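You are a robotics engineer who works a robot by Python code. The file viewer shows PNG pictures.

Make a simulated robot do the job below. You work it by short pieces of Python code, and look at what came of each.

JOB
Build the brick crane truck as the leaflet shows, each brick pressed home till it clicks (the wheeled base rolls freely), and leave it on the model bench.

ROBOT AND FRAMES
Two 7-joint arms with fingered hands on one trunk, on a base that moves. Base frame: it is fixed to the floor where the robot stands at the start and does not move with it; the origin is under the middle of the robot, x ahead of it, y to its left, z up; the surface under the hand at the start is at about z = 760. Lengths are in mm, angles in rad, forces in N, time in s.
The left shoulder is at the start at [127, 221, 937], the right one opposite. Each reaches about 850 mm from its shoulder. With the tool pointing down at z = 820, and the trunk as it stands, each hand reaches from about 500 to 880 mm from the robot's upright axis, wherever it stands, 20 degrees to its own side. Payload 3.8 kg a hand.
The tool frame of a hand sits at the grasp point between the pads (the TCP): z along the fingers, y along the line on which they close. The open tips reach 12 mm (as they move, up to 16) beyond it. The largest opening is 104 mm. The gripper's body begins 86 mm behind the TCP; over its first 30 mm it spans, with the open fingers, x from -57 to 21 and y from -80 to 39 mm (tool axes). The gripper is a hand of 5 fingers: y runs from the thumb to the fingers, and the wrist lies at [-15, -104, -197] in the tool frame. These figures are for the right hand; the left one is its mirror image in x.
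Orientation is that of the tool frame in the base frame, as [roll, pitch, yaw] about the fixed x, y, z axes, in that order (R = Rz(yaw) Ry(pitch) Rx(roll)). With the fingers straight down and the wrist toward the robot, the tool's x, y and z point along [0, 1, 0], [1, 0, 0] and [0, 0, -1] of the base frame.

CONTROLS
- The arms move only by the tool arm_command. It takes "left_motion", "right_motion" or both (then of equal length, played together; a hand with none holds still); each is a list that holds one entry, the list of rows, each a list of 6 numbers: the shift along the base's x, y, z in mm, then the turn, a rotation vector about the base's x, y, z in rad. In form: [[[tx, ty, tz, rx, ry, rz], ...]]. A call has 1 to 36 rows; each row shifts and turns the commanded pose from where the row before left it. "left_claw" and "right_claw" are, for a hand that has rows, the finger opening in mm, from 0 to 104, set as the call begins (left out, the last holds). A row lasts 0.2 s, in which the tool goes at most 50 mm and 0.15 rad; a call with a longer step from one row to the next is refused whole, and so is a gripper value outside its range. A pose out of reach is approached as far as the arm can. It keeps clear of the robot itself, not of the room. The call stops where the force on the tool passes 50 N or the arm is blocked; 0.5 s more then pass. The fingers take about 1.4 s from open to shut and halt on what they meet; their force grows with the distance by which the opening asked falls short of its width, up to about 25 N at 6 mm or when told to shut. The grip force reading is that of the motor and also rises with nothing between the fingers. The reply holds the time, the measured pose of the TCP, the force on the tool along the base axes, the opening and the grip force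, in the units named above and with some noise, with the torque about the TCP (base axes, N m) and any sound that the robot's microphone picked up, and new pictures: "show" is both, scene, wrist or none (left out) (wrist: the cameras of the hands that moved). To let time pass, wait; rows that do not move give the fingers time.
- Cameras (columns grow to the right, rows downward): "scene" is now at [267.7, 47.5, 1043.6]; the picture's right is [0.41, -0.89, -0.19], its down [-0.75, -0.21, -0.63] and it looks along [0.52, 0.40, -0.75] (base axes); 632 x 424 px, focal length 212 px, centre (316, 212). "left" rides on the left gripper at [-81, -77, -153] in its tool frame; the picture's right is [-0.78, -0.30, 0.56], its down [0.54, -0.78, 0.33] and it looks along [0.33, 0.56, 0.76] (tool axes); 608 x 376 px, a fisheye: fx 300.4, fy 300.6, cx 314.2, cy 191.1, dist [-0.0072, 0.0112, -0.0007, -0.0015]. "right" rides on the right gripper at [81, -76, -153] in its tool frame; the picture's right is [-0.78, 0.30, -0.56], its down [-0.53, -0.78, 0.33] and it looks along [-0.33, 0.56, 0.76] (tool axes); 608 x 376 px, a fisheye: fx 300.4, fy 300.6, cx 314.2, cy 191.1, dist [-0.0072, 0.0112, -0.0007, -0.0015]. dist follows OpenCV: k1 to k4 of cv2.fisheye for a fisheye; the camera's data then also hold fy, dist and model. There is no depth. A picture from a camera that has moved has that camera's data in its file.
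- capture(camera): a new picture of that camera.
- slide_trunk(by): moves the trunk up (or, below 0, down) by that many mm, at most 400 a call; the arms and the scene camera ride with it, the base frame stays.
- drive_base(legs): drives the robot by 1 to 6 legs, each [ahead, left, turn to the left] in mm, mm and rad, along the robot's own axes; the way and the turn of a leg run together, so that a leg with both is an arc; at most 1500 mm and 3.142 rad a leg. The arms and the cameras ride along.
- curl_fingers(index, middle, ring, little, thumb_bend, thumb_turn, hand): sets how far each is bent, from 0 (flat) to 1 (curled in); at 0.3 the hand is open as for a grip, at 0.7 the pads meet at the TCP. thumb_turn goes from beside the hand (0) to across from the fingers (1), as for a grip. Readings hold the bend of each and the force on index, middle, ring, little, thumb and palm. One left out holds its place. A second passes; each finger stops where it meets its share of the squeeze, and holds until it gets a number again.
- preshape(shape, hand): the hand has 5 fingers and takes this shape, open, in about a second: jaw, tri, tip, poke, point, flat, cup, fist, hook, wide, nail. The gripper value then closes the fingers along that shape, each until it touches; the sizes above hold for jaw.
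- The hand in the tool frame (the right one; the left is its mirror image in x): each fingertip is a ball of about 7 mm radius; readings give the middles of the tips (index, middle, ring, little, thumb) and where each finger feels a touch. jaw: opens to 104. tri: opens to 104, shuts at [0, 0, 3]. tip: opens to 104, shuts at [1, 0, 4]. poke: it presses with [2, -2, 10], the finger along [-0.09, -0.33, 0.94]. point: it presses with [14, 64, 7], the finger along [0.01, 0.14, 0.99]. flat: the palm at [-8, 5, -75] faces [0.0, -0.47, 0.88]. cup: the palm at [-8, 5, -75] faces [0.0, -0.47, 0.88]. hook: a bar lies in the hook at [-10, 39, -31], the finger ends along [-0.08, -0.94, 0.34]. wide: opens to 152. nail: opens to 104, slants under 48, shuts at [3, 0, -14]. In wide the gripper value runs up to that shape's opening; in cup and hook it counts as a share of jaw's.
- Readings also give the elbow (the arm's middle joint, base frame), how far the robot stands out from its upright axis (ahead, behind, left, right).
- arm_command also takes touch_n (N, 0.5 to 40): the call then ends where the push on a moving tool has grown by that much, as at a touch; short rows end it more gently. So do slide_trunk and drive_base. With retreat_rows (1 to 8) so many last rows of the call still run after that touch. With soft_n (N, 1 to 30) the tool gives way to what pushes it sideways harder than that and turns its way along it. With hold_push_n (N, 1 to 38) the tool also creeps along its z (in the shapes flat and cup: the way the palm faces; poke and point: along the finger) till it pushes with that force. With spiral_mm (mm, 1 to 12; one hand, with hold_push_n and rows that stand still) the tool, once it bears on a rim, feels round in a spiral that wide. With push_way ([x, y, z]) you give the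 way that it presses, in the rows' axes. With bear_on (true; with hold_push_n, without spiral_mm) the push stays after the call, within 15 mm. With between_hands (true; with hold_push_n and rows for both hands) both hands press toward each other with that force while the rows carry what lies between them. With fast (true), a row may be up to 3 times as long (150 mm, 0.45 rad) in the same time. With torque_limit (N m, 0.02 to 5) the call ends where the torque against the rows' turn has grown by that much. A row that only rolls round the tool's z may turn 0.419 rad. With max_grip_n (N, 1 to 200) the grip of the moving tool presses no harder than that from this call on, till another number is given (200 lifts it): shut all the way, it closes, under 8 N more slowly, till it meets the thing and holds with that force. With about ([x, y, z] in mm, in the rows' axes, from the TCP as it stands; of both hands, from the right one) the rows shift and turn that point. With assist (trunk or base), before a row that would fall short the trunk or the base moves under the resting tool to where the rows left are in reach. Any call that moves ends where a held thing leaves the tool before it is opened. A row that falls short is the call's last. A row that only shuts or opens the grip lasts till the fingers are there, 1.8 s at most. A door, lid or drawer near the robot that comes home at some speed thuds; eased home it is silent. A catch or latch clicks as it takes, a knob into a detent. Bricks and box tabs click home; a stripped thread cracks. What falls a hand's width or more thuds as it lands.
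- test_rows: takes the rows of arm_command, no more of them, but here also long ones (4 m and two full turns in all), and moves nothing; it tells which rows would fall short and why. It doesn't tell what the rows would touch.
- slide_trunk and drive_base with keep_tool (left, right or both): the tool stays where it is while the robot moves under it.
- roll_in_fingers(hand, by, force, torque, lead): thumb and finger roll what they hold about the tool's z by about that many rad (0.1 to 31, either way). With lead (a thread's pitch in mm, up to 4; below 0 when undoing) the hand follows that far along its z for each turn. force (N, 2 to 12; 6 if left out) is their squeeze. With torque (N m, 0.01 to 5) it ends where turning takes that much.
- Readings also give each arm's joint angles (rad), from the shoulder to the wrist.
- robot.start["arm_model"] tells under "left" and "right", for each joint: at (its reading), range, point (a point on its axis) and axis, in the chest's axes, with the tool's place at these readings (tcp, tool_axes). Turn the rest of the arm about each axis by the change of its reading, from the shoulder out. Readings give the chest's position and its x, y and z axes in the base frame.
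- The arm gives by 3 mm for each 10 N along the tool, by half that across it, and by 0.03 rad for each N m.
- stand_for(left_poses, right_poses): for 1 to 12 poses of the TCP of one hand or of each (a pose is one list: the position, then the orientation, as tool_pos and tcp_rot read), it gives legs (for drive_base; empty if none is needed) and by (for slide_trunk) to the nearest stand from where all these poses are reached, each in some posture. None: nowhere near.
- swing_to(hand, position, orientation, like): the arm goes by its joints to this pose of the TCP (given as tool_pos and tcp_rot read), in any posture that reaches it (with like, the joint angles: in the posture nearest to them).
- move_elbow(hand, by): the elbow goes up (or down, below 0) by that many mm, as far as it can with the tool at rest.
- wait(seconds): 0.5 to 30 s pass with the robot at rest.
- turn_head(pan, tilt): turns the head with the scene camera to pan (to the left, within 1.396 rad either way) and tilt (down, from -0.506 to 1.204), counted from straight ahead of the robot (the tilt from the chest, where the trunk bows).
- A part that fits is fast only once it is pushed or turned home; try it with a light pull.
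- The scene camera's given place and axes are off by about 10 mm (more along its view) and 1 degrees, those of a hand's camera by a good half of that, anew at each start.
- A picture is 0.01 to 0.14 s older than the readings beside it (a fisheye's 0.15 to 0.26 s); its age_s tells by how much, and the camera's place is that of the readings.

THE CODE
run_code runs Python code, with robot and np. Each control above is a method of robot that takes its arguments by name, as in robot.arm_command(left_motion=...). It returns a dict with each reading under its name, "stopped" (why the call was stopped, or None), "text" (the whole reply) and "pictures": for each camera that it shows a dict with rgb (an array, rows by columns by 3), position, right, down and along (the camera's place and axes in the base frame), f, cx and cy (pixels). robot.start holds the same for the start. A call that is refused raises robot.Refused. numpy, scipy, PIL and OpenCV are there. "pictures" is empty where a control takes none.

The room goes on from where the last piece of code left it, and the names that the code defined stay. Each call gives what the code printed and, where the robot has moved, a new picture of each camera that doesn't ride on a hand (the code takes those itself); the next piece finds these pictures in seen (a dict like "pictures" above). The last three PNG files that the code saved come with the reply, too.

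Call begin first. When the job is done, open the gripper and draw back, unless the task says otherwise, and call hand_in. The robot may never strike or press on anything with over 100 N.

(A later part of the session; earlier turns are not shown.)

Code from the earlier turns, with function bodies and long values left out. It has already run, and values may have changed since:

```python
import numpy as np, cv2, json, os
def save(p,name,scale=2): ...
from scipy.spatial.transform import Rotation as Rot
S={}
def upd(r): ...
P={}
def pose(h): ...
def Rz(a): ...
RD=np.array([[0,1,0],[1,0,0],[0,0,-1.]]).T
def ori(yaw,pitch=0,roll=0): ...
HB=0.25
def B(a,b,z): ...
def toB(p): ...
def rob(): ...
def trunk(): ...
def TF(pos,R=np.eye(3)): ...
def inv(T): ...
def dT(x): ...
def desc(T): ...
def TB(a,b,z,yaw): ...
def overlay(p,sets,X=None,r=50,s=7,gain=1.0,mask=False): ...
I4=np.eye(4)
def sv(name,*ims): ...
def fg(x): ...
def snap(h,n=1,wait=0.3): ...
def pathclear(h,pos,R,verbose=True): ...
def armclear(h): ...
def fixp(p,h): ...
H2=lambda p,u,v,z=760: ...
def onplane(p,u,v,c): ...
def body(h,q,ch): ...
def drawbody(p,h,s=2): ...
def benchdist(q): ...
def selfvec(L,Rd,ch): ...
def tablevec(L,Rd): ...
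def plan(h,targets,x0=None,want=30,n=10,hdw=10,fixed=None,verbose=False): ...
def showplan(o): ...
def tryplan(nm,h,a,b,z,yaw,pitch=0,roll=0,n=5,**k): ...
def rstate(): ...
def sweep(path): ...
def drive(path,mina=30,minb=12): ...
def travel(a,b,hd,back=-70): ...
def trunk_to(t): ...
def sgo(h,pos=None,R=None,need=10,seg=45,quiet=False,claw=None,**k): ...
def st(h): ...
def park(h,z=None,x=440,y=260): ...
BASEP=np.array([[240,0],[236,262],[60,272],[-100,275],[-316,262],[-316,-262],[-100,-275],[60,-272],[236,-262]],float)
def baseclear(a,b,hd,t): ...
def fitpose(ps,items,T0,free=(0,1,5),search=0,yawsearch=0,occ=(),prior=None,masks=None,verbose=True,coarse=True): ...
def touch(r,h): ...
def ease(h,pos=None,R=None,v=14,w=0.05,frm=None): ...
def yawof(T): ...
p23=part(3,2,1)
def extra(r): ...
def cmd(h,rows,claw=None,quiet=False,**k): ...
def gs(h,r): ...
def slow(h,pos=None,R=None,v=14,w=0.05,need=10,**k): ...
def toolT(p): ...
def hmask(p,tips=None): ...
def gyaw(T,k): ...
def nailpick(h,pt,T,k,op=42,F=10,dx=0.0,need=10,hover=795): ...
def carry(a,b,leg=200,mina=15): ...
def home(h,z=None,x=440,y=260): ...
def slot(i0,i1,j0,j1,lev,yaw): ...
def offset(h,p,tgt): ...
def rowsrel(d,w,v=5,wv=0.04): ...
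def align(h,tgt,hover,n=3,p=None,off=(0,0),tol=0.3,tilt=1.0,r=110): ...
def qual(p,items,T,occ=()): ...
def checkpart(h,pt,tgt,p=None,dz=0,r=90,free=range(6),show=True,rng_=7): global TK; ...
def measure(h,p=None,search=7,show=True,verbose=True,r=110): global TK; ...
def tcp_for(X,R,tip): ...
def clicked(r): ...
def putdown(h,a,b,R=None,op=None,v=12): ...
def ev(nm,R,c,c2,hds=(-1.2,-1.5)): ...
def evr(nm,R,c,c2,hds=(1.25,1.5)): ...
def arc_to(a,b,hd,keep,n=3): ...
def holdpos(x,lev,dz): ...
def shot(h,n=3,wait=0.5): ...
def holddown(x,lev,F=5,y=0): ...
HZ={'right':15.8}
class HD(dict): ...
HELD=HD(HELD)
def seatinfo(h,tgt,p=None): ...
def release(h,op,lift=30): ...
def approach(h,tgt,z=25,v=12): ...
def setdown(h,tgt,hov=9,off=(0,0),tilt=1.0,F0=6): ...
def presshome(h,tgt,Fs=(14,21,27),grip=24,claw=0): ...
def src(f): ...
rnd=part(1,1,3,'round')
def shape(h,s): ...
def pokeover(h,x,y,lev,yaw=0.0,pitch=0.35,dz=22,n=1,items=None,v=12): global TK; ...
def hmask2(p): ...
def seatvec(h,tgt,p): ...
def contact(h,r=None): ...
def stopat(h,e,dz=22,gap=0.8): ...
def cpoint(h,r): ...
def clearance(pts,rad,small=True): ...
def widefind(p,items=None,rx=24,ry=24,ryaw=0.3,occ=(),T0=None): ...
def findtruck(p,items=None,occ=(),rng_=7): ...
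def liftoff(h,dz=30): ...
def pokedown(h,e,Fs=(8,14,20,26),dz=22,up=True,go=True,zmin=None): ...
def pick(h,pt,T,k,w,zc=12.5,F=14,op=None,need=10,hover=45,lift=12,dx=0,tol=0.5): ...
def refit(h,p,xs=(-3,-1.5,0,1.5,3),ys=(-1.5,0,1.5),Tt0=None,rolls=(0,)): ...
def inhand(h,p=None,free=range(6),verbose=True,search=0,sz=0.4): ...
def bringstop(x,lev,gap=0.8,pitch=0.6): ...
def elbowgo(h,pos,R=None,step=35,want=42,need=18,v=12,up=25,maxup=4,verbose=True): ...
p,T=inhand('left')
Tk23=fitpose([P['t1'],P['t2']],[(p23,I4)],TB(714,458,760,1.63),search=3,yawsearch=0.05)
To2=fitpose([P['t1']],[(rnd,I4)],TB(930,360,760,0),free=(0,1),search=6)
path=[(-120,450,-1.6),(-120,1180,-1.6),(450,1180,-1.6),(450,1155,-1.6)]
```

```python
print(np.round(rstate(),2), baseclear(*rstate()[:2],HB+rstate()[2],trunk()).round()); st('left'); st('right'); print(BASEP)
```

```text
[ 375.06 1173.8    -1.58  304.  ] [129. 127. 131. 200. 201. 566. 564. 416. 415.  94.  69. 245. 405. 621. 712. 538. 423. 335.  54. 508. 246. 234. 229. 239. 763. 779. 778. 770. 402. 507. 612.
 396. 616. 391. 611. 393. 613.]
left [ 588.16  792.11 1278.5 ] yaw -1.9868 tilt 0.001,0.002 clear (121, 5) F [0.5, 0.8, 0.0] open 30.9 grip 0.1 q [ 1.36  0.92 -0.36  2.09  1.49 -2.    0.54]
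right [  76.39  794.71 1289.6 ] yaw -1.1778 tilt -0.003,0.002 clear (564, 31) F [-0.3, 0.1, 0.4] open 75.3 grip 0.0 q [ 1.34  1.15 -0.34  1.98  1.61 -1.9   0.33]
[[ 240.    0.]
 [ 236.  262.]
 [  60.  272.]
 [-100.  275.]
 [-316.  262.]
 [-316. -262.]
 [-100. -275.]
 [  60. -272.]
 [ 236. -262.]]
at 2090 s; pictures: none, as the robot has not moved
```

```python
Ro=ori(HB-1.6,0,0.55); Rp=ori(gyaw(Tk23,1),0,0.15)
for a_ in (400,470,540):
  for t in (60,110):
    o=plan('left',[(np.r_[To2[:2,3],775],Ro),(np.r_[Tk23[:2,3],753],Rp)],x0=np.r_[a_,1180,-1.58,t,1.38,0.62,-0.54,0.92,0.27,-1.11,-0.14,1.4,0.52,-0.69,0.91,1.45,-1.47,-1.39],n=1,hdw=3,want=35,fixed={0:a_,1:1180,2:-1.58,3:t}); showplan(o[0]); print('     ',o[0][4][11:].round(2))
```

```text
cost 857 err 8.0 clear [(29, 33), (-1, 33)] base 61 stand [ 400.   1180.     -1.58   60.  ] q [ 1.76  0.52 -0.61  0.45  0.39 -0.92 -0.37]
      [ 1.65  0.49 -0.38  0.64  1.21 -1.72 -1.58]
  cost 5216 err 24.8 clear [(24, 29), (7, 33)] base 61 stand [ 400.   1180.     -1.58  110.  ] q [ 1.52  0.47 -0.42  0.45  0.23 -0.77 -0.34]
      [ 1.53  0.39 -0.23  0.45  1.   -1.59 -1.74]
  cost 348 err 0.8 clear [(25, 33), (-1, 33)] base 61 stand [ 470.   1180.     -1.58   60.  ] q [ 1.74  0.49 -0.73  0.59  0.4  -1.06 -0.19]
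      [ 1.56  0.47 -0.47  0.86  1.29 -1.65 -1.38]
  cost 1325 err 11.4 clear [(29, 33), (-1, 33)] base 61 stand [ 470.   1180.     -1.58  110.  ] q [ 1.57  0.41 -0.63  0.45  0.28 -0.86 -0.18]
      [ 1.51  0.32 -0.36  0.51  1.1  -1.55 -1.61]
  cost 344 err 0.8 clear [(25, 33), (-1, 33)] base 62 stand [ 540.   1180.     -1.58   60.  ] q [ 1.71  0.47 -0.86  0.77  0.41 -1.17 -0.  ]
      [ 1.58  0.45 -0.66  0.96  1.4  -1.53 -1.23]
  cost 446 err 3.4 clear [(26, 33), (-1, 33)] base 62 stand [ 540.   1180.     -1.58  110.  ] q [ 1.61  0.32 -0.82  0.45  0.33 -0.94 -0.02]
      [ 1.46  0.28 -0.49  0.68  1.18 -1.49 -1.44]
at 2090 s; pictures: none, as the robot has not moved
```

```python
drive([(375,1186,-1.58)]) 
trunk_to(180); st('left'); trunk_to(60); st('left'); st('right'); print(toB(np.array(S['left_elbow'])),toB(np.array(S['right_elbow'])))
elbowgo('left',B(700,640,970),ori(HB-1.6,0,0.3),step=70,v=18,want=20)
print(sweep([(505,1186,-1.58)]))
```

```text
stand [ 374.06 1186.44   -1.59  304.  ] sweep 55 121
left [ 590.35  804.35 1156.9 ] yaw -1.9858 tilt 0.004,-0.002 clear (108, 5) F [0.7, 0.0, -1.1] open 30.9 grip 0.0 q [ 1.54  0.99 -0.33  2.16  1.62 -2.01  0.62]
left [ 588.05  805.45 1037.1 ] yaw -1.9848 tilt -0.002,-0.002 clear (91, 5) F [-0.2, 0.5, -0.1] open 30.9 grip 0.0 q [ 1.96  1.1  -0.4   2.2   1.85 -2.01  0.74]
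right [  76.88  810.37 1048.  ] yaw -1.1808 tilt -0.006,-0.004 clear (458, 31) F [-0.1, 0.3, 0.3] open 75.3 grip 0.0 q [ 1.81  1.27 -0.23  2.09  1.87 -2.01  0.48]
[848.532 914.912 975.9  ] [-127.592  977.247  963.2  ]
[ 626.  749. 1016.] (77, 5) [861. 943. 981.] [ 2.07  1.23 -0.69  2.15  1.68 -1.91  0.59] 60
[665. 694. 990.] (78, 5) [859. 940. 972.] [ 2.01  1.23 -0.78  2.09  1.43 -1.89  0.52] 60
[698. 640. 970.] (85, 28) [852. 923. 966.] [ 1.97  1.17 -0.87  2.    1.18 -1.87  0.48] 60
(67, -48)
at 2100 s; pictures: scene
```

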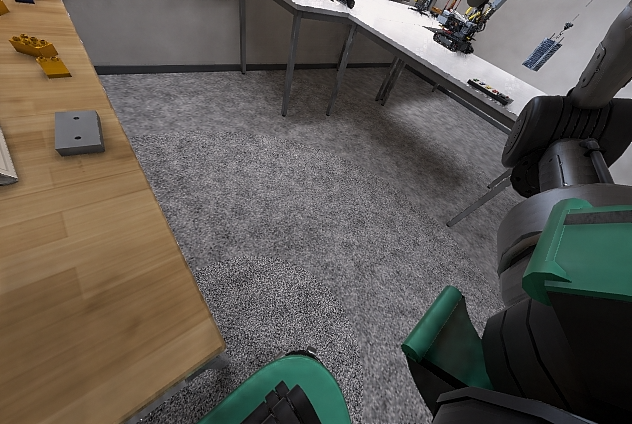

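```python
elbowgo('left',B(790,430,920),Ro,step=60,v=18,want=20)
for a_ in (440,470,505): print(a_,sweep([(a_,1186,-1.58)]))
p=shot('left'); To2=fitpose([p],[(rnd,I4)],To2,free=(0,1),search=4); save(p,'a.png')
```

```text
[720. 587. 958.] (54, 29) [839. 902. 965.] [ 1.96  1.1  -0.95  1.83  1.05 -1.78  0.36] 60
Traceback (most recent call last):
  File "code223", line 1, in <module>
    elbowgo('left',B(790,430,920),Ro,step=60,v=18,want=20)
    ~~~~~~~^^^^^^^^^^^^^^^^^^^^^^^^^^^^^^^^^^^^^^^^^^^^^^^
  File "code206", line 12, in elbowgo
    slow(h,pi,Ri,v=v,need=need)
    ~~~~^^^^^^^^^^^^^^^^^^^^^^^
  File "code62", line 18, in slow
    if c[0]<need: raise RuntimeError(f'predicted clearance {c}')
                  ^^^^^^^^^^^^^^^^^^^^^^^^^^^^^^^^^^^^^^^^^^^^^^
RuntimeError: predicted clearance (15, 29, np.float64(0.0))
at 2103 s; pictures: scene
```

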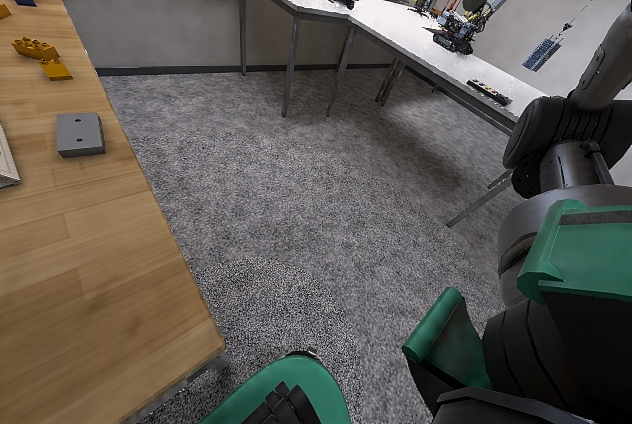

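```python
elbowgo('left',B(810,560,945),ori(HB-1.6,0,0.35),step=60,v=18,want=20)
elbowgo('left',B(825,440,900),ori(HB-1.6,0,0.4),step=60,v=18,want=20)
for a_ in (440,470,505): print(a_,sweep([(a_,1186,-1.58)]))
p=shot('left'); save(p,'a.png')
```

```text
[776. 570. 951.] (69, 29) [848. 918. 958.] [ 1.92  1.16 -0.93  1.71  1.04 -1.68  0.22] 60
[811. 558. 944.] (85, 5) [850. 926. 955.] [ 1.9   1.18 -0.92  1.62  1.05 -1.62  0.13] 60
[819. 503. 924.] (83, 29) [830. 888. 955.] [ 1.92  1.04 -1.    1.4   0.97 -1.51  0.06] 60
[823. 447. 902.] (81, 29) [798. 854. 953.] [ 1.94  0.87 -1.03  1.14  0.87 -1.4  -0.02] 60
[825. 440. 901.] (84, 29) [796. 848. 957.] [ 1.94  0.85 -1.03  1.09  0.88 -1.39 -0.04] 60
440 (67, 55)
470 (67, 25)
505 (67, -10)
at 2112 s; pictures: scene, a.png
```

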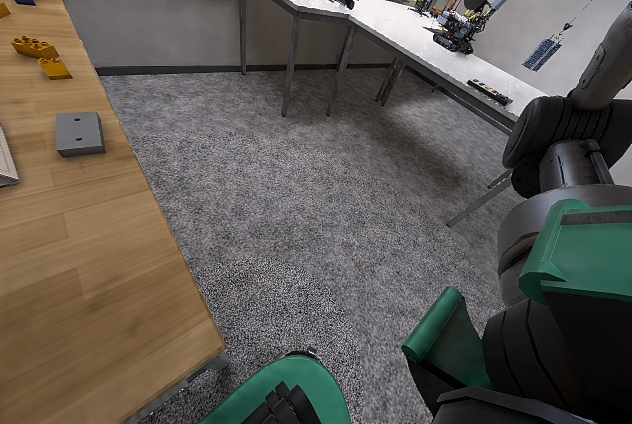

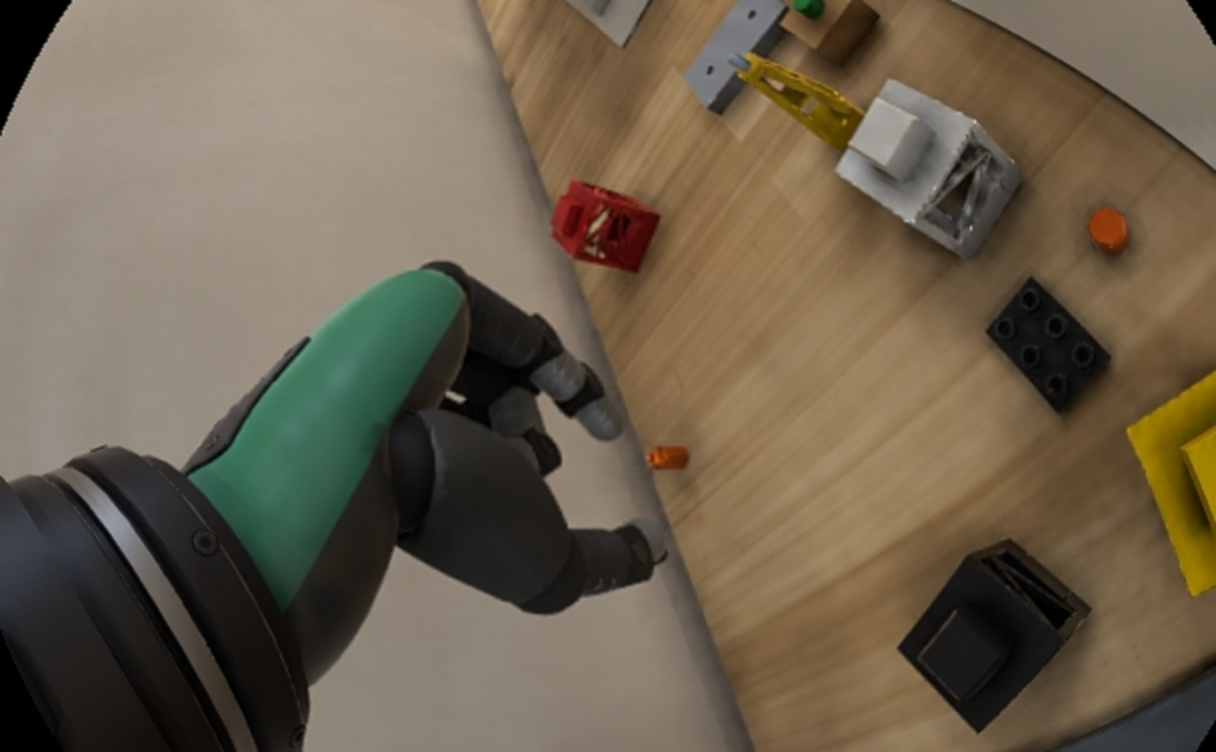

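```python
arc_to(490,1186,-1.58,'left',n=2); st('left'); print(toB(np.array(S['left_elbow'])))
Ro=ori(HB-1.6,0,0.55)
elbowgo('left',B(905,362,830),Ro,step=50,v=14,want=20)
p=shot('left'); To2=fitpose([p],[(rnd,I4)],To2,free=(0,1),search=4); sv('a.png',overlay(p,[([(rnd,I4)],To2)],r=60,s=7,gain=1.3))
print(S['left_fingertips']); print(pathclear('left',To2[:3,3]+[0,0,15],Ro))
print(robot.test_rows(left_motion=[ease('left',To2[:3,3]+[0,0,14],Ro,14,0.05)])['text'].split('\n')[0])
```

```text
[ 435.32 1190.72   -1.58   60.  ] [826. 441. 901.]  [] (84, 29) (409, 31)
[ 487.2  1181.7    -1.58   60.  ] [824. 441. 900.]  [] (52, 5) (360, 31)
left [824.4  440.85 899.7 ] yaw -1.5992 tilt 0.402,0.001 clear (52, 5) F [-0.2, 1.0, -0.7] open 30.9 grip 0.0 q [ 1.94  0.74 -1.07  1.27  0.81 -1.52  0.21]
[883.508 823.518 955.2  ]
[855. 412. 873.] (62, 5) [873. 815. 948.] [ 1.92  0.7  -1.1   1.11  0.75 -1.4   0.13] 60
[886. 381. 848.] (67, 33) [850. 808. 945.] [ 1.91  0.61 -1.12  0.89  0.71 -1.26  0.03] 60
[904. 362. 830.] (51, 33) [833. 795. 944.] [ 1.92  0.53 -1.14  0.7   0.68 -1.16 -0.03] 60
fit [930.02 358.59 760.  ] yaw 0.0000 tilt 0.000,0.000 q [1.34] n [77]
[[0.7, 22.7, 3.5], [9.2, -3.9, -46.9], [24.9, -6.5, -55.2], [36.6, -8.1, -61.0], [-0.3, -23.9, 3.3]]
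(26, 33, np.float64(0.0))
every row is in reach
at 2121 s; pictures: scene, a.png
```

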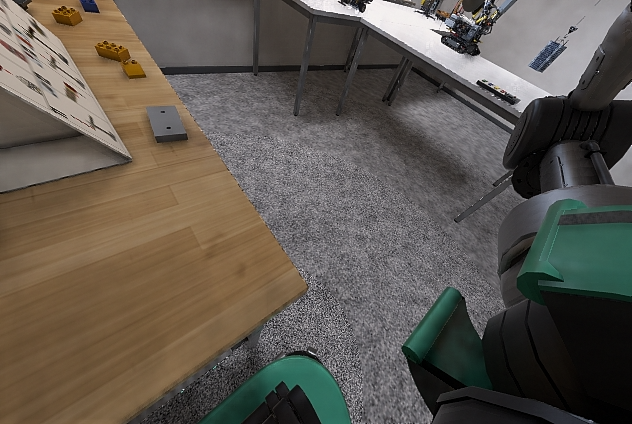

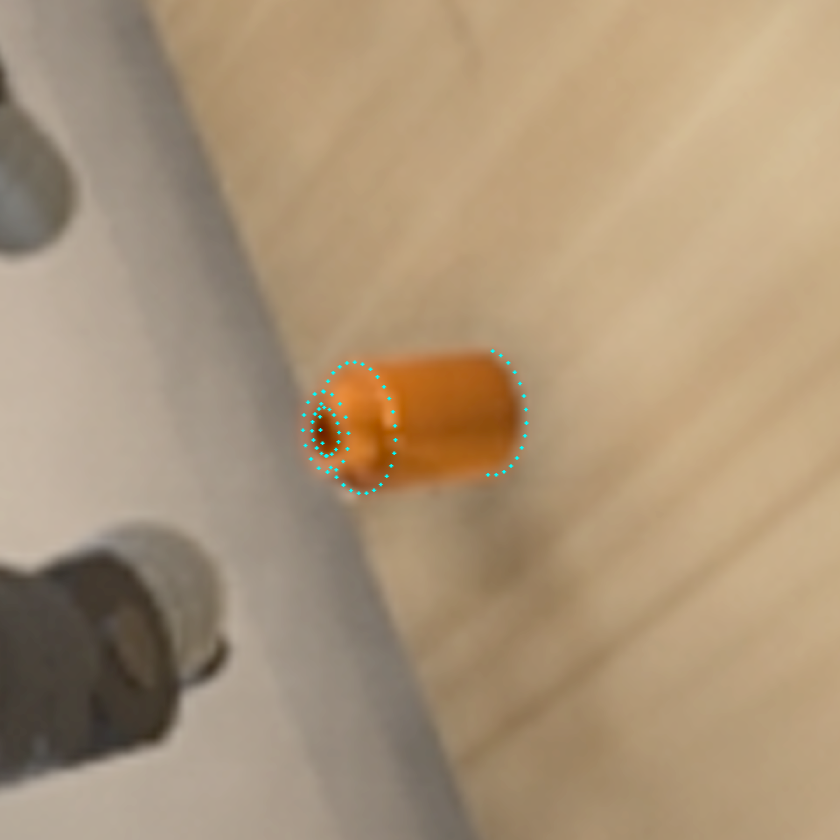

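```python
pc=np.array([0.2,-0.6,3.5])
elbowgo('left',To2[:3,3]+[0,0,34]-Ro@pc,Ro,step=30,v=8,want=20)
for zc in (20,11.5,11.5):
    p=shot('left'); To2=fitpose([p],[(rnd,I4)],To2,free=(0,1),search=2); d=To2[:3,3]+[0,0,zc]-(p['tool'][0]+p['tool'][1]@pc); print(toB(d).round(2))
    if np.abs(d).max()<0.7: break
    r=cmd('left',rowsrel(d,Rot.from_matrix(Ro@p['tool'][1].T).as_rotvec(),v=3),touch_n=3,quiet=True); assert not r['stopped']
st('left')
r=cmd('left',[[0]*6]*8,claw=0,max_grip_n=7)
p=shot('left'); T=fitpose([p],[(rnd,I4)],To2,free=(0,1),search=2); HELD['left']=(rnd,inv(toolT(p))@T); HZ.pop('left',None)
cmd('left',rowsrel(np.array([0,0,10.]),np.zeros(3),v=3),quiet=True); p,T=inhand('left'); sv('a.png',overlay(p,[([(rnd,I4)],T)],r=60,s=7,gain=1.3))
```

```text
[922. 359. 806.] (34, 33) [828. 796. 940.] [ 1.89  0.53 -1.13  0.64  0.68 -1.09 -0.06] 60
[928. 358. 798.] (27, 33) [824. 791. 938.] [ 1.88  0.52 -1.12  0.59  0.69 -1.06 -0.09] 60
fit [930.79 358.59 760.  ] yaw 0.0000 tilt 0.000,0.000 q [1.17] n [77]
[  0.28   0.22 -14.32]
fit [928.92 359.25 760.  ] yaw 0.0000 tilt 0.000,0.000 q [1.32] n [77]
[-0.18  0.62 -7.68]
fit [930.35 358.72 760.  ] yaw 0.0000 tilt 0.000,0.000 q [1.02] n [72]
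[ 0.01 -0.03 -0.05]
left [928.81 358.25 774.5 ] yaw -1.6018 tilt 0.548,-0.006 clear (28, 33) F [-0.6, 0.6, -0.7] open 30.9 grip 0.1 q [ 1.83  0.54 -1.12  0.63  0.67 -1.03 -0.04]
t2132.0 [928.8 358.2 774.4] F[-0.21,0.13,0.23] M[0.0,-0.02,0.02] open 10.7 ff[7.0,0.0,7.1] touch [[0.9,6.2,3.8],-,[0.1,-10.0,2.6]] 
fit [929.81 359.   760.  ] yaw 0.0000 tilt 0.000,0.000 q [1.1] n [24]
in hand [-4.58 -5.1  12.98] change [1.54 4.18 0.84] [ 0.174 -0.075  0.004] q 1.33 | world [930.37 364.3  771.6 ] yaw -0.0019 tilt 0.174,-0.075
at 2135 s; pictures: scene, a.png
```

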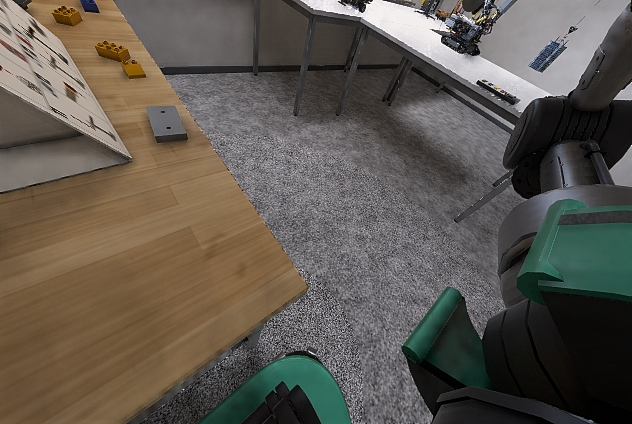

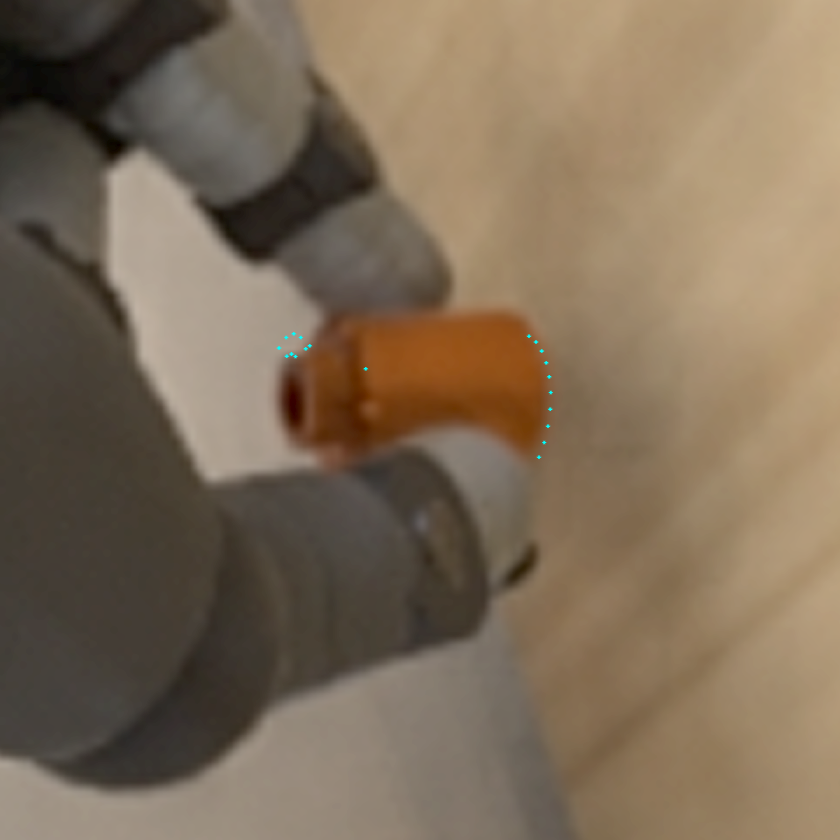

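```python
Tn=TF(np.array([0.5,-1.8,3.4])-Ro.T@[0,0,11.4],Ro.T); HELD['left']=(rnd,Tn); TRN=Tn.copy()
elbowgo('left',B(905,365,835),Ro,step=40,v=8,want=20,verbose=False)
elbowgo('left',B(835,440,900),Ro,step=60,v=12,want=20,verbose=False)
arc_to(374,1190,-1.58,'left',n=2)
elbowgo('left',B(830,660,920),Ro,step=60,v=12,want=20); st('left')
for path in ([(374,1260,-1.58)],[(374,1260,-1.58),(-100,1260,-1.58)],[(374,1230,-1.58),(-100,1230,-1.58)]): print(sweep(path))
```

```text
[ 426.98 1192.02   -1.58   60.  ] [836. 439. 899.]  [] (84, 29) (408, 31)
[ 377.62 1181.81   -1.59   60.  ] [835. 440. 900.]  [] (84, 29) (451, 31)
[835. 501. 905.] (83, 29) [837. 896. 944.] [ 1.84  1.06 -1.    1.49  0.8  -1.5   0.06] 60
[832. 559. 910.] (76, 5) [862. 935. 946.] [ 1.79  1.24 -0.94  1.75  0.88 -1.56  0.13] 60
[831. 621. 915.] (59, 5) [883. 993. 952.] [ 1.74  1.43 -0.89  1.97  0.99 -1.58  0.19] 60
[831. 658. 921.] (53, 5) [ 889. 1030.  960.] [ 1.74  1.57 -0.86  2.1   1.08 -1.56  0.21] 60
left [830.65 658.15 920.7 ] yaw -1.6073 tilt 0.557,-0.006 clear (53, 5) F [-0.5, -0.6, 0.2] open 10.2 grip 6.8 q [ 1.74  1.57 -0.86  2.1   1.08 -1.56  0.21]
(65, 53)
(65, 53)
(64, 53)
at 2157 s; pictures: scene
```

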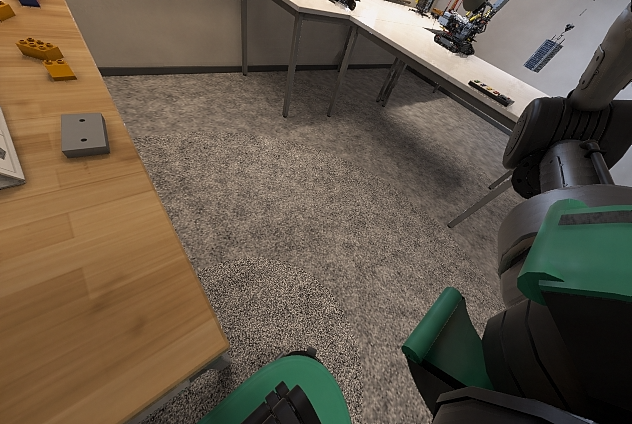

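```python
carry(374,1255); slow('left',pose('left')[0]+[0,0,-50],v=10); carry(-90,1255,leg=300); st('left')
p=shot('left'); sv('b.png',overlay(p,[([(rnd,I4)],toolT(p)@TRN)],r=60,s=7,gain=1.3))
def placeblind(h,a,b,Tt,op,R=None,zstart=5):
    R=pose(h)[1] if R is None else R; tcp=B(a,b,760)-R@Tt[:3,3]
    slow(h,[tcp[0],tcp[1],min(pose(h)[0][2],tcp[2]+45)],R,v=12); slow(h,tcp+[0,0,zstart],R,v=6)
    cmd(h,[[0,0,-0.7,0,0,0]]*12,touch_n=1.0)
    pt=HELD.pop(h)[0]; T=TF(*pose(h))@Tt; T=TF(np.r_[T[:2,3],760],Rz(yawof(T)))
    cmd(h,[[0]*6]*7,claw=op,quiet=True); slow(h,pose(h)[0]+[0,0,45],v=8); return T
To2=placeblind('left',365,725,TRN,32,R=Ro)
p=shot('left'); To2=fitpose([p],[(rnd,I4)],To2,free=(0,1),search=4); sv('a.png',overlay(p,[([(rnd,I4)],To2)],r=60,s=7,gain=1.3))
```

```text
stand [ 370.78 1262.52   -1.58   60.  ]
stand [ -91.87 1251.74   -1.58   60.  ]
left [363.03 729.36 870.4 ] yaw -1.6057 tilt 0.551,-0.003 clear (145, 33) F [0.1, 0.7, 0.3] open 11.6 grip 6.8 q [ 1.64  1.65 -0.93  2.17  1.02 -1.43  0.3 ]
t2170.9 [361.6 722.7 773.8] F[0.2,0.0,0.1] M[0.07,0.0,0.02] open 10.7 ff[6.6,0.0,6.7] touch [[-0.5,7.0,3.5],-,[-1.0,-9.3,3.0]] TOUCHSTOP
fit [363.74 724.38 760.  ] yaw -0.2474 tilt 0.000,0.000 q [1.45] n [79]
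at 2176 s; pictures: scene, b.png, a.png
```

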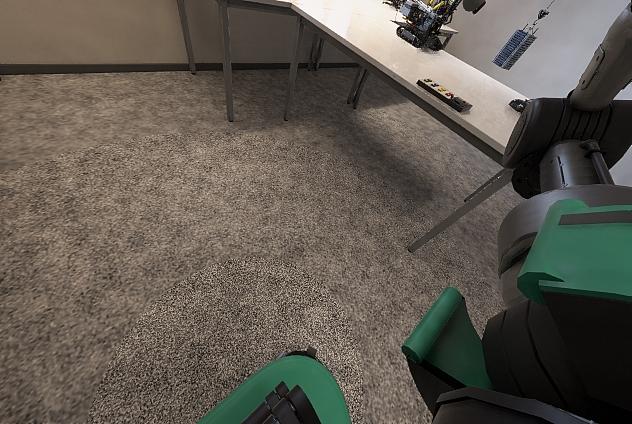

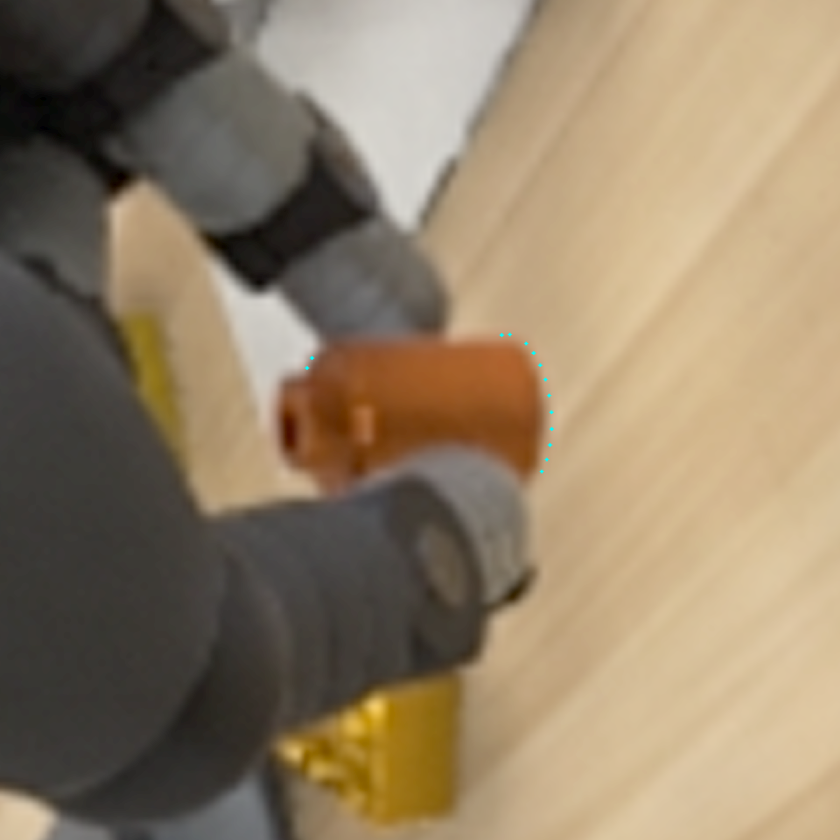

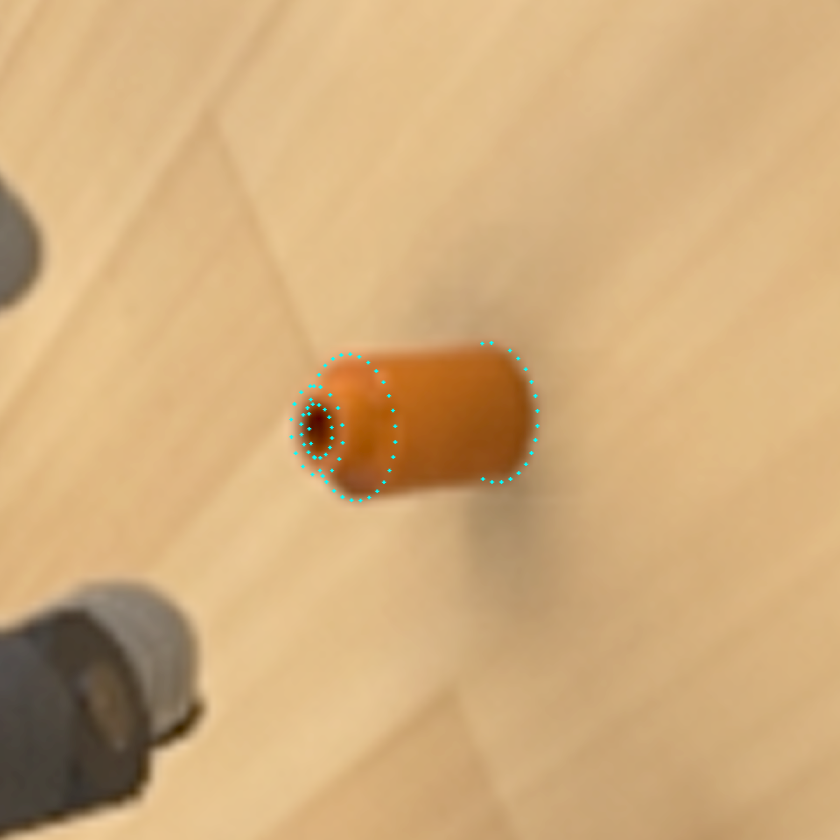

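```python
slow('left',B(363,729,930),ori(HB-1.6,0,0.15),v=14); shape('left','nail'); cmd('left',[[0]*6]*3,claw=42,quiet=True)
print(sweep([(374,1255,-1.58),(374,1186,-1.58)]))
drive([(374,1255,-1.58),(374,1188,-1.58)]); st('left')
Rp=ori(gyaw(Tk23,1),0,0.15); print(desc(TF([0,0,0],Rp@RD.T)))
elbowgo('left',B(790,480,935),ori(HB-1.9,0,0.15),step=60,v=16,want=20)
elbowgo('left',B(745,460,900),Rp,step=60,v=16,want=20)
```

```text
(66, 58)
stand [ 375.   1191.36   -1.58   60.  ] sweep 68 58
left [829.27 657.17 929.7 ] yaw -1.6083 tilt 0.150,0.004 clear (56, 5) F [-0.4, -0.8, -0.3] open 43.0 grip 0.1 q [ 1.69  1.61 -0.75  1.88  1.46 -1.48  0.19]
[0. 0. 0.] yaw -3.0589 tilt 0.150,0.000
[817. 599. 933.] (65, 5) [873. 974. 950.] [ 1.72  1.36 -0.73  1.69  1.35 -1.54  0.07] 60
[804. 540. 933.] (89, 5) [847. 912. 943.] [ 1.79  1.13 -0.76  1.45  1.25 -1.55 -0.08] 60
[790. 480. 936.] (117, 35) [807. 862. 952.] [ 1.9   0.91 -0.79  1.14  1.19 -1.52 -0.28] 60
[791. 481. 935.] (117, 35) [809. 861. 954.] [ 1.9   0.9  -0.79  1.13  1.19 -1.52 -0.28] 60
[782. 479. 928.] (111, 35) [805. 856. 955.] [ 1.92  0.89 -0.8   1.05  1.32 -1.52 -0.5 ] 60
[775. 473. 921.] (106, 35) [791. 845. 957.] [ 1.94  0.83 -0.78  0.92  1.38 -1.56 -0.74] 60
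[767. 470. 917.] (102, 35) [775. 831. 966.] [ 1.97  0.76 -0.77  0.77  1.44 -1.62 -0.98] 60
[758. 466. 911.] (99, 35) [748. 815. 989.] [ 2.06  0.64 -0.78  0.52  1.44 -1.7  -1.26] 60
[752. 469. 908.] (94, 31) [ 717.  803. 1018.] [ 2.16  0.52 -0.77  0.23  1.38 -1.75 -1.5 ] 60
['left hand out of reach, approached as far as the arm can: row 8 (row 8: the arm is stretched; short by 3.0 mm and 0.017 rad)']
[750. 474. 905.] (86, 31) [ 715.  805. 1021.] [ 2.17  0.51 -0.77  0.21  1.38 -1.78 -1.57] 60
Traceback (most recent call last):
  File "code229", line 6, in <module>
    elbowgo('left',B(745,460,900),Rp,step=60,v=16,want=20)
    ~~~~~~~^^^^^^^^^^^^^^^^^^^^^^^^^^^^^^^^^^^^^^^^^^^^^^^
  File "code206", line 12, in elbowgo
    slow(h,pi,Ri,v=v,need=need)
    ~~~~^^^^^^^^^^^^^^^^^^^^^^^
  File "code62", line 24, in slow
    if not tt.startswith('every'): raise RuntimeError(tt)
                                   ^^^^^^^^^^^^^^^^^^^^^^
RuntimeError: left hand would fall short: row 2, 3, 4, 5 (row 2: the arm is stretched; short by 3.0 mm and 0.017 rad; no clear posture reaches the last pose from here; it does with the base 100.0 mm ahead and 0.0 to the left; it does with the tool turned by [-0.227, -0.471, 0.052] rad about the base axes; with assist the robot looks for a place from which the rows are in reach)
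at 2203 s; pictures: scene
```

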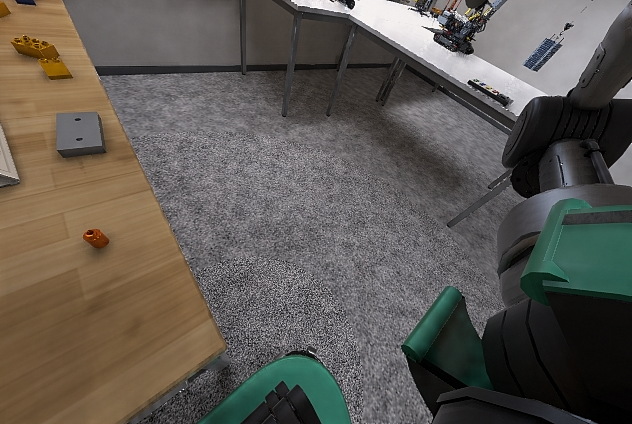

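```python
arc_to(490,1184,-1.58,'left',n=2); st('left'); print(toB(np.array(S['left_elbow'])))
elbowgo('left',B(730,460,880),Rp,step=60,v=14,want=20)
p=shot('left'); Tk23=fitpose([p],[(p23,I4)],Tk23,search=4); save(p,'a.png'); P['t3']=p
```

```text
[ 432.52 1182.56   -1.58   60.  ] [751. 474. 906.]  [] (85, 31) (405, 31)
[ 490.56 1183.94   -1.58   60.  ] [751. 474. 905.]  [] (84, 5) (362, 31)
left [750.9  473.55 905.2 ] yaw -2.9008 tilt 0.151,0.013 clear (84, 5) F [0.0, 0.3, -0.1] open 43.0 grip 0.2 q [ 1.87  0.58 -0.67  0.9   1.45 -1.73 -1.09]
[849.911 803.095 946.1  ]
[731. 459. 879.] (66, 31) [822. 789. 953.] [ 1.9   0.47 -0.69  0.7   1.46 -1.74 -1.3 ] 60
fit [717.87 460.58 760.  ] yaw 1.6585 tilt 0.000,0.000 q [0.85] n [354]
at 2209 s; pictures: scene, a.png
```

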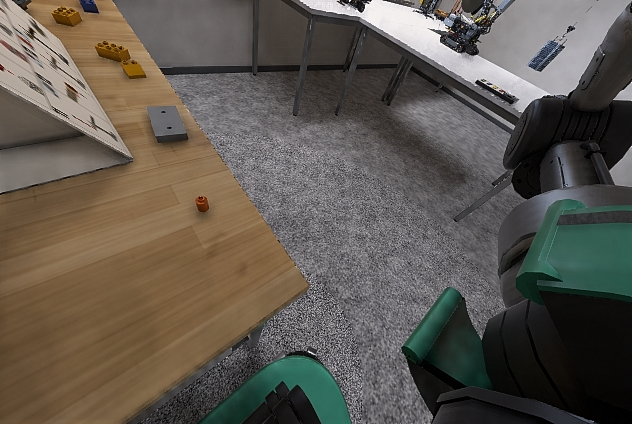

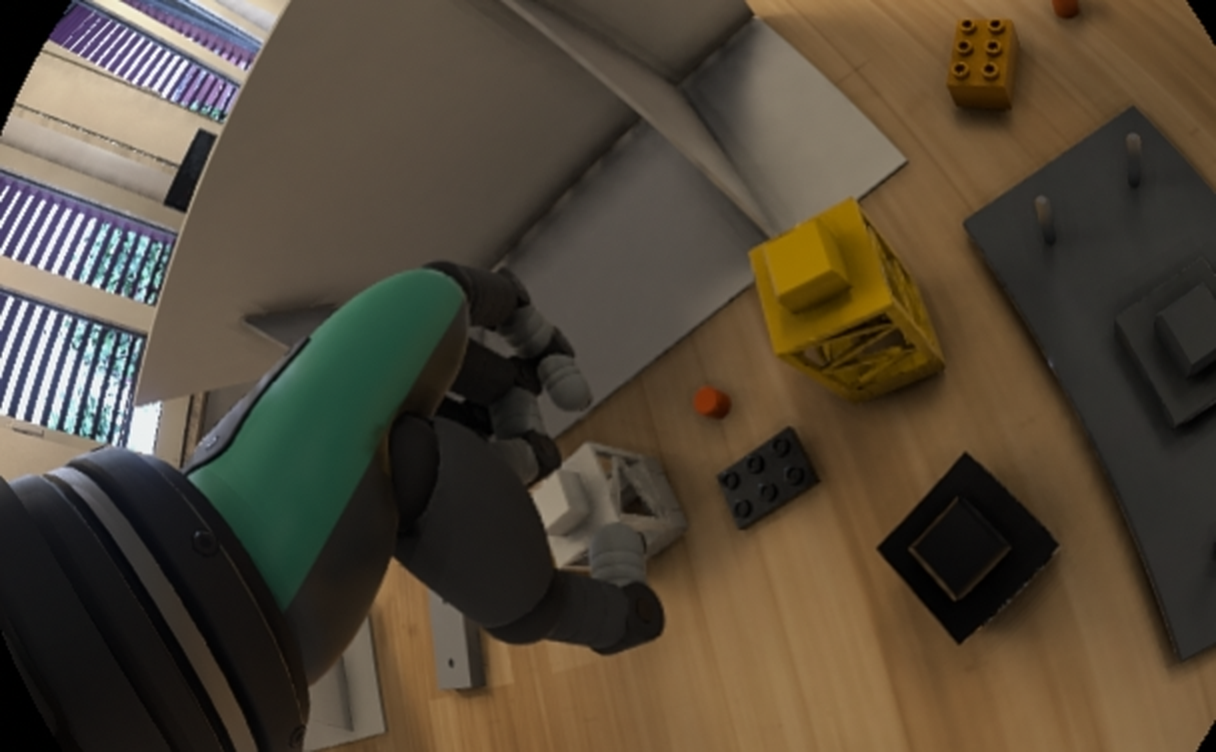

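```python
Tk23=fitpose([p],[(p23,I4)],TB(714,458,760,1.65),search=7,yawsearch=0.05)
Rp=ori(gyaw(Tk23,1),0,0.15); c=Tk23[:3,3]
elbowgo('left',np.r_[c[:2],835],Rp,step=60,v=10,want=20,need=5)
r=slow('left',np.r_[c[:2],800],Rp,v=5,need=0,touch_n=1.5); print(r['stopped']); st('left')
p=shot('left'); Tk23=fitpose([p],[(p23,I4)],Tk23,search=3); save(p,'b.png'); sv('a.png',overlay(p,[([(p23,I4)],Tk23)],r=110,s=4,gain=1.5))
```

```text
fit [717.87 460.58 760.  ] yaw 1.6587 tilt 0.000,0.000 q [0.85] n [354]
[716. 461. 836.] (35, 31) [832. 796. 915.] [ 1.76  0.51 -0.67  0.86  1.46 -1.67 -1.26] 60
None
left [716.61 460.52 799.7 ] yaw -3.0511 tilt 0.149,0.005 clear (22, 31) F [-0.6, -0.4, 0.4] open 43.0 grip 0.0 q [ 1.69  0.52 -0.67  0.88  1.45 -1.63 -1.28]
fit [716.28 462.28 760.  ] yaw 1.6691 tilt 0.000,0.000 q [0.72] n [354]
at 2214 s; pictures: scene, b.png, a.png
```

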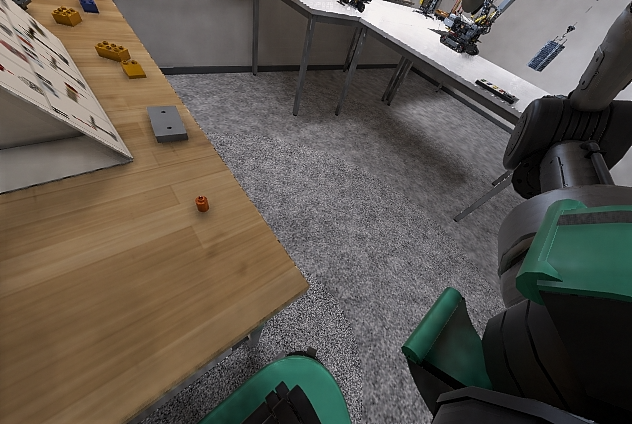

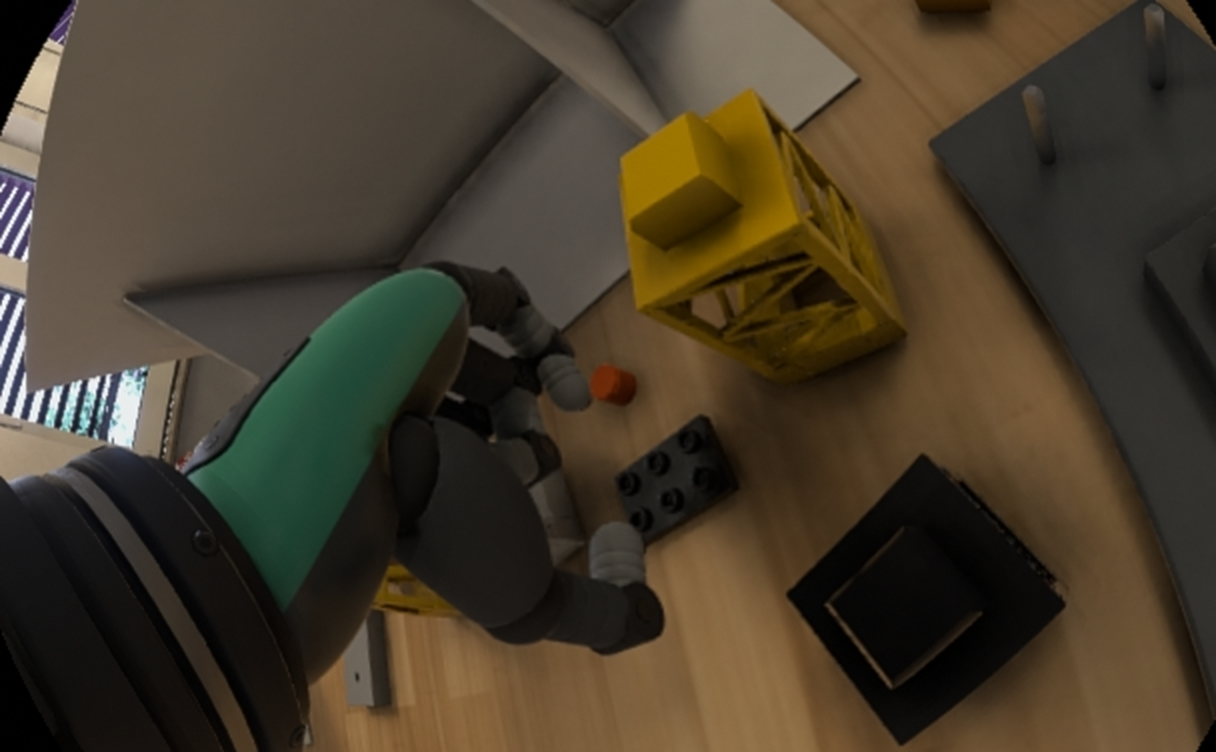

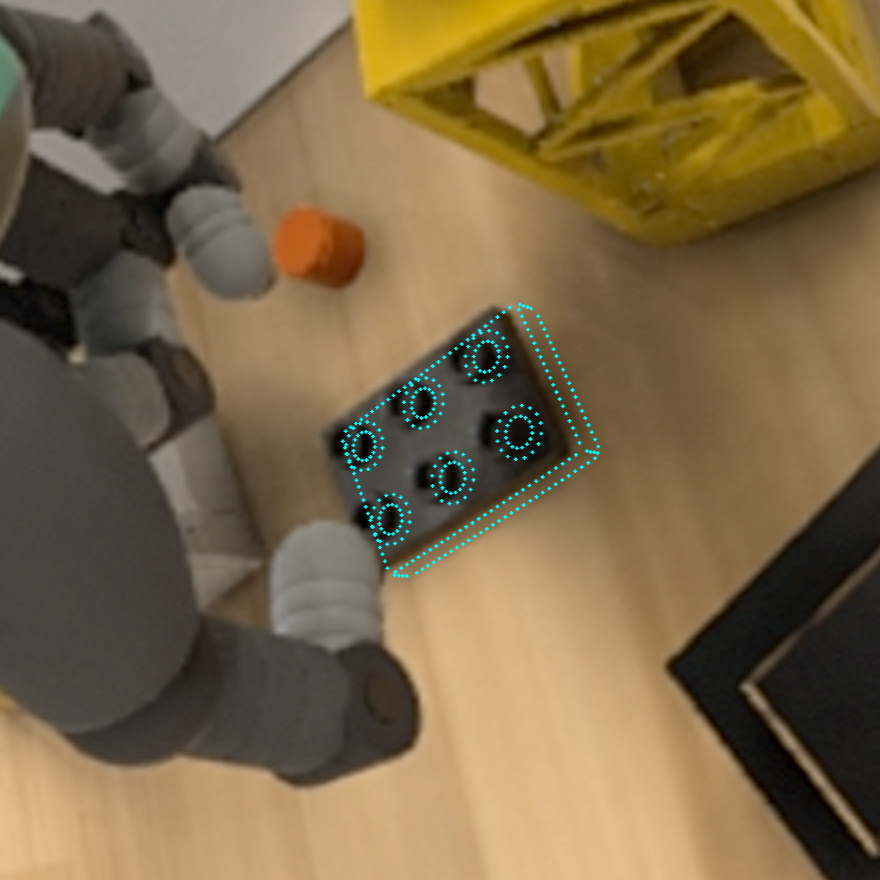

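```python
def multifit(p,pt,T0,r=4,free=(0,1,5),occ=(),step=2):
    out=[]
    for x in np.arange(-r,r+.1,step):
        for y in np.arange(-r,r+.1,step):
            T=fitpose([p],[(pt,I4)],T0@TF([x,y,0]),free=free,verbose=False,coarse=False,occ=occ); out.append((qual(p,[(pt,I4)],T,occ),T))
    out.sort(key=lambda o:-o[0]); print('multifit',desc(out[0][1]),[float(o[0]) for o in out[:6]]); return out[0][1]
Tk23=multifit(p,p23,TB(714,458,760,1.66)); multifit(P['t3'],p23,TB(714,458,760,1.66))
sv('a.png',overlay(p,[([(p23,I4)],Tk23)],r=110,s=4,gain=1.5))
```

```text
multifit [713.61 456.82 760.  ] yaw 1.6485 tilt 0.000,0.000 [1.2, 1.2, 1.2, 1.2, 1.2, 1.2]
multifit [714.54 456.93 760.  ] yaw 1.6474 tilt 0.000,0.000 [1.13, 1.13, 1.13, 1.13, 1.13, 1.13]
at 2214 s; pictures: a.png
```

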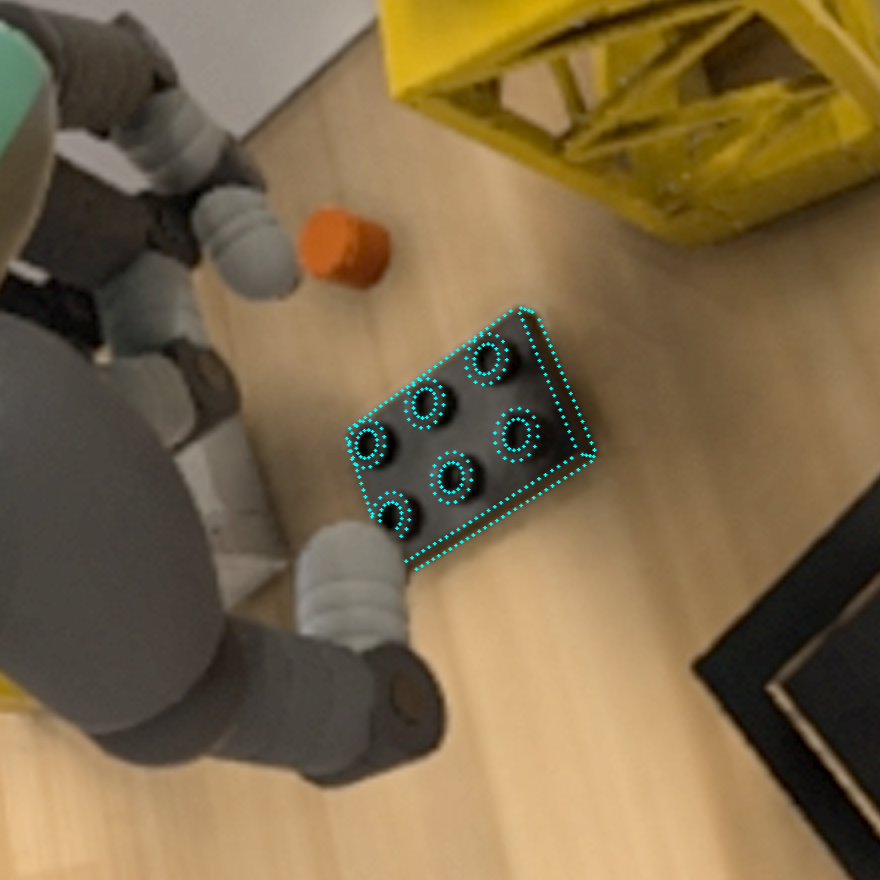

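```python
Rp=ori(gyaw(Tk23,1),0,0.15); pn=np.array([0.3,-0.6,-9.5]); c=Tk23[:3,3]
g=c+[0,0,2.5]-Rp@pn; print(toB(g))
r=slow('left',g+[0,0,22],Rp,v=4,need=-5,touch_n=1.5); print(r['stopped']); assert not r['stopped']
r=slow('left',g+[0,0,9],Rp,v=3,need=-5,touch_n=1.5); print(r['stopped']); st('left')
p=shot('left'); Tk23=multifit(p,p23,Tk23,r=2); save(p,'b.png'); sv('a.png',overlay(p,[([(p23,I4)],Tk23)],r=110,s=4,gain=1.5))
```

```text
[713.104 455.649 753.062]
None
None
left [712.44 455.5  762.3 ] yaw -3.0627 tilt 0.148,0.001 clear (-2, 33) F [-0.6, 0.6, -0.9] open 43.0 grip 0.0 q [ 1.65  0.49 -0.67  0.84  1.44 -1.58 -1.34]
multifit [715.44 458.89 760.  ] yaw 1.6507 tilt 0.000,0.000 [1.14, 1.14, 1.14, 1.14, 1.14, 1.14]
at 2219 s; pictures: scene, b.png, a.png
```

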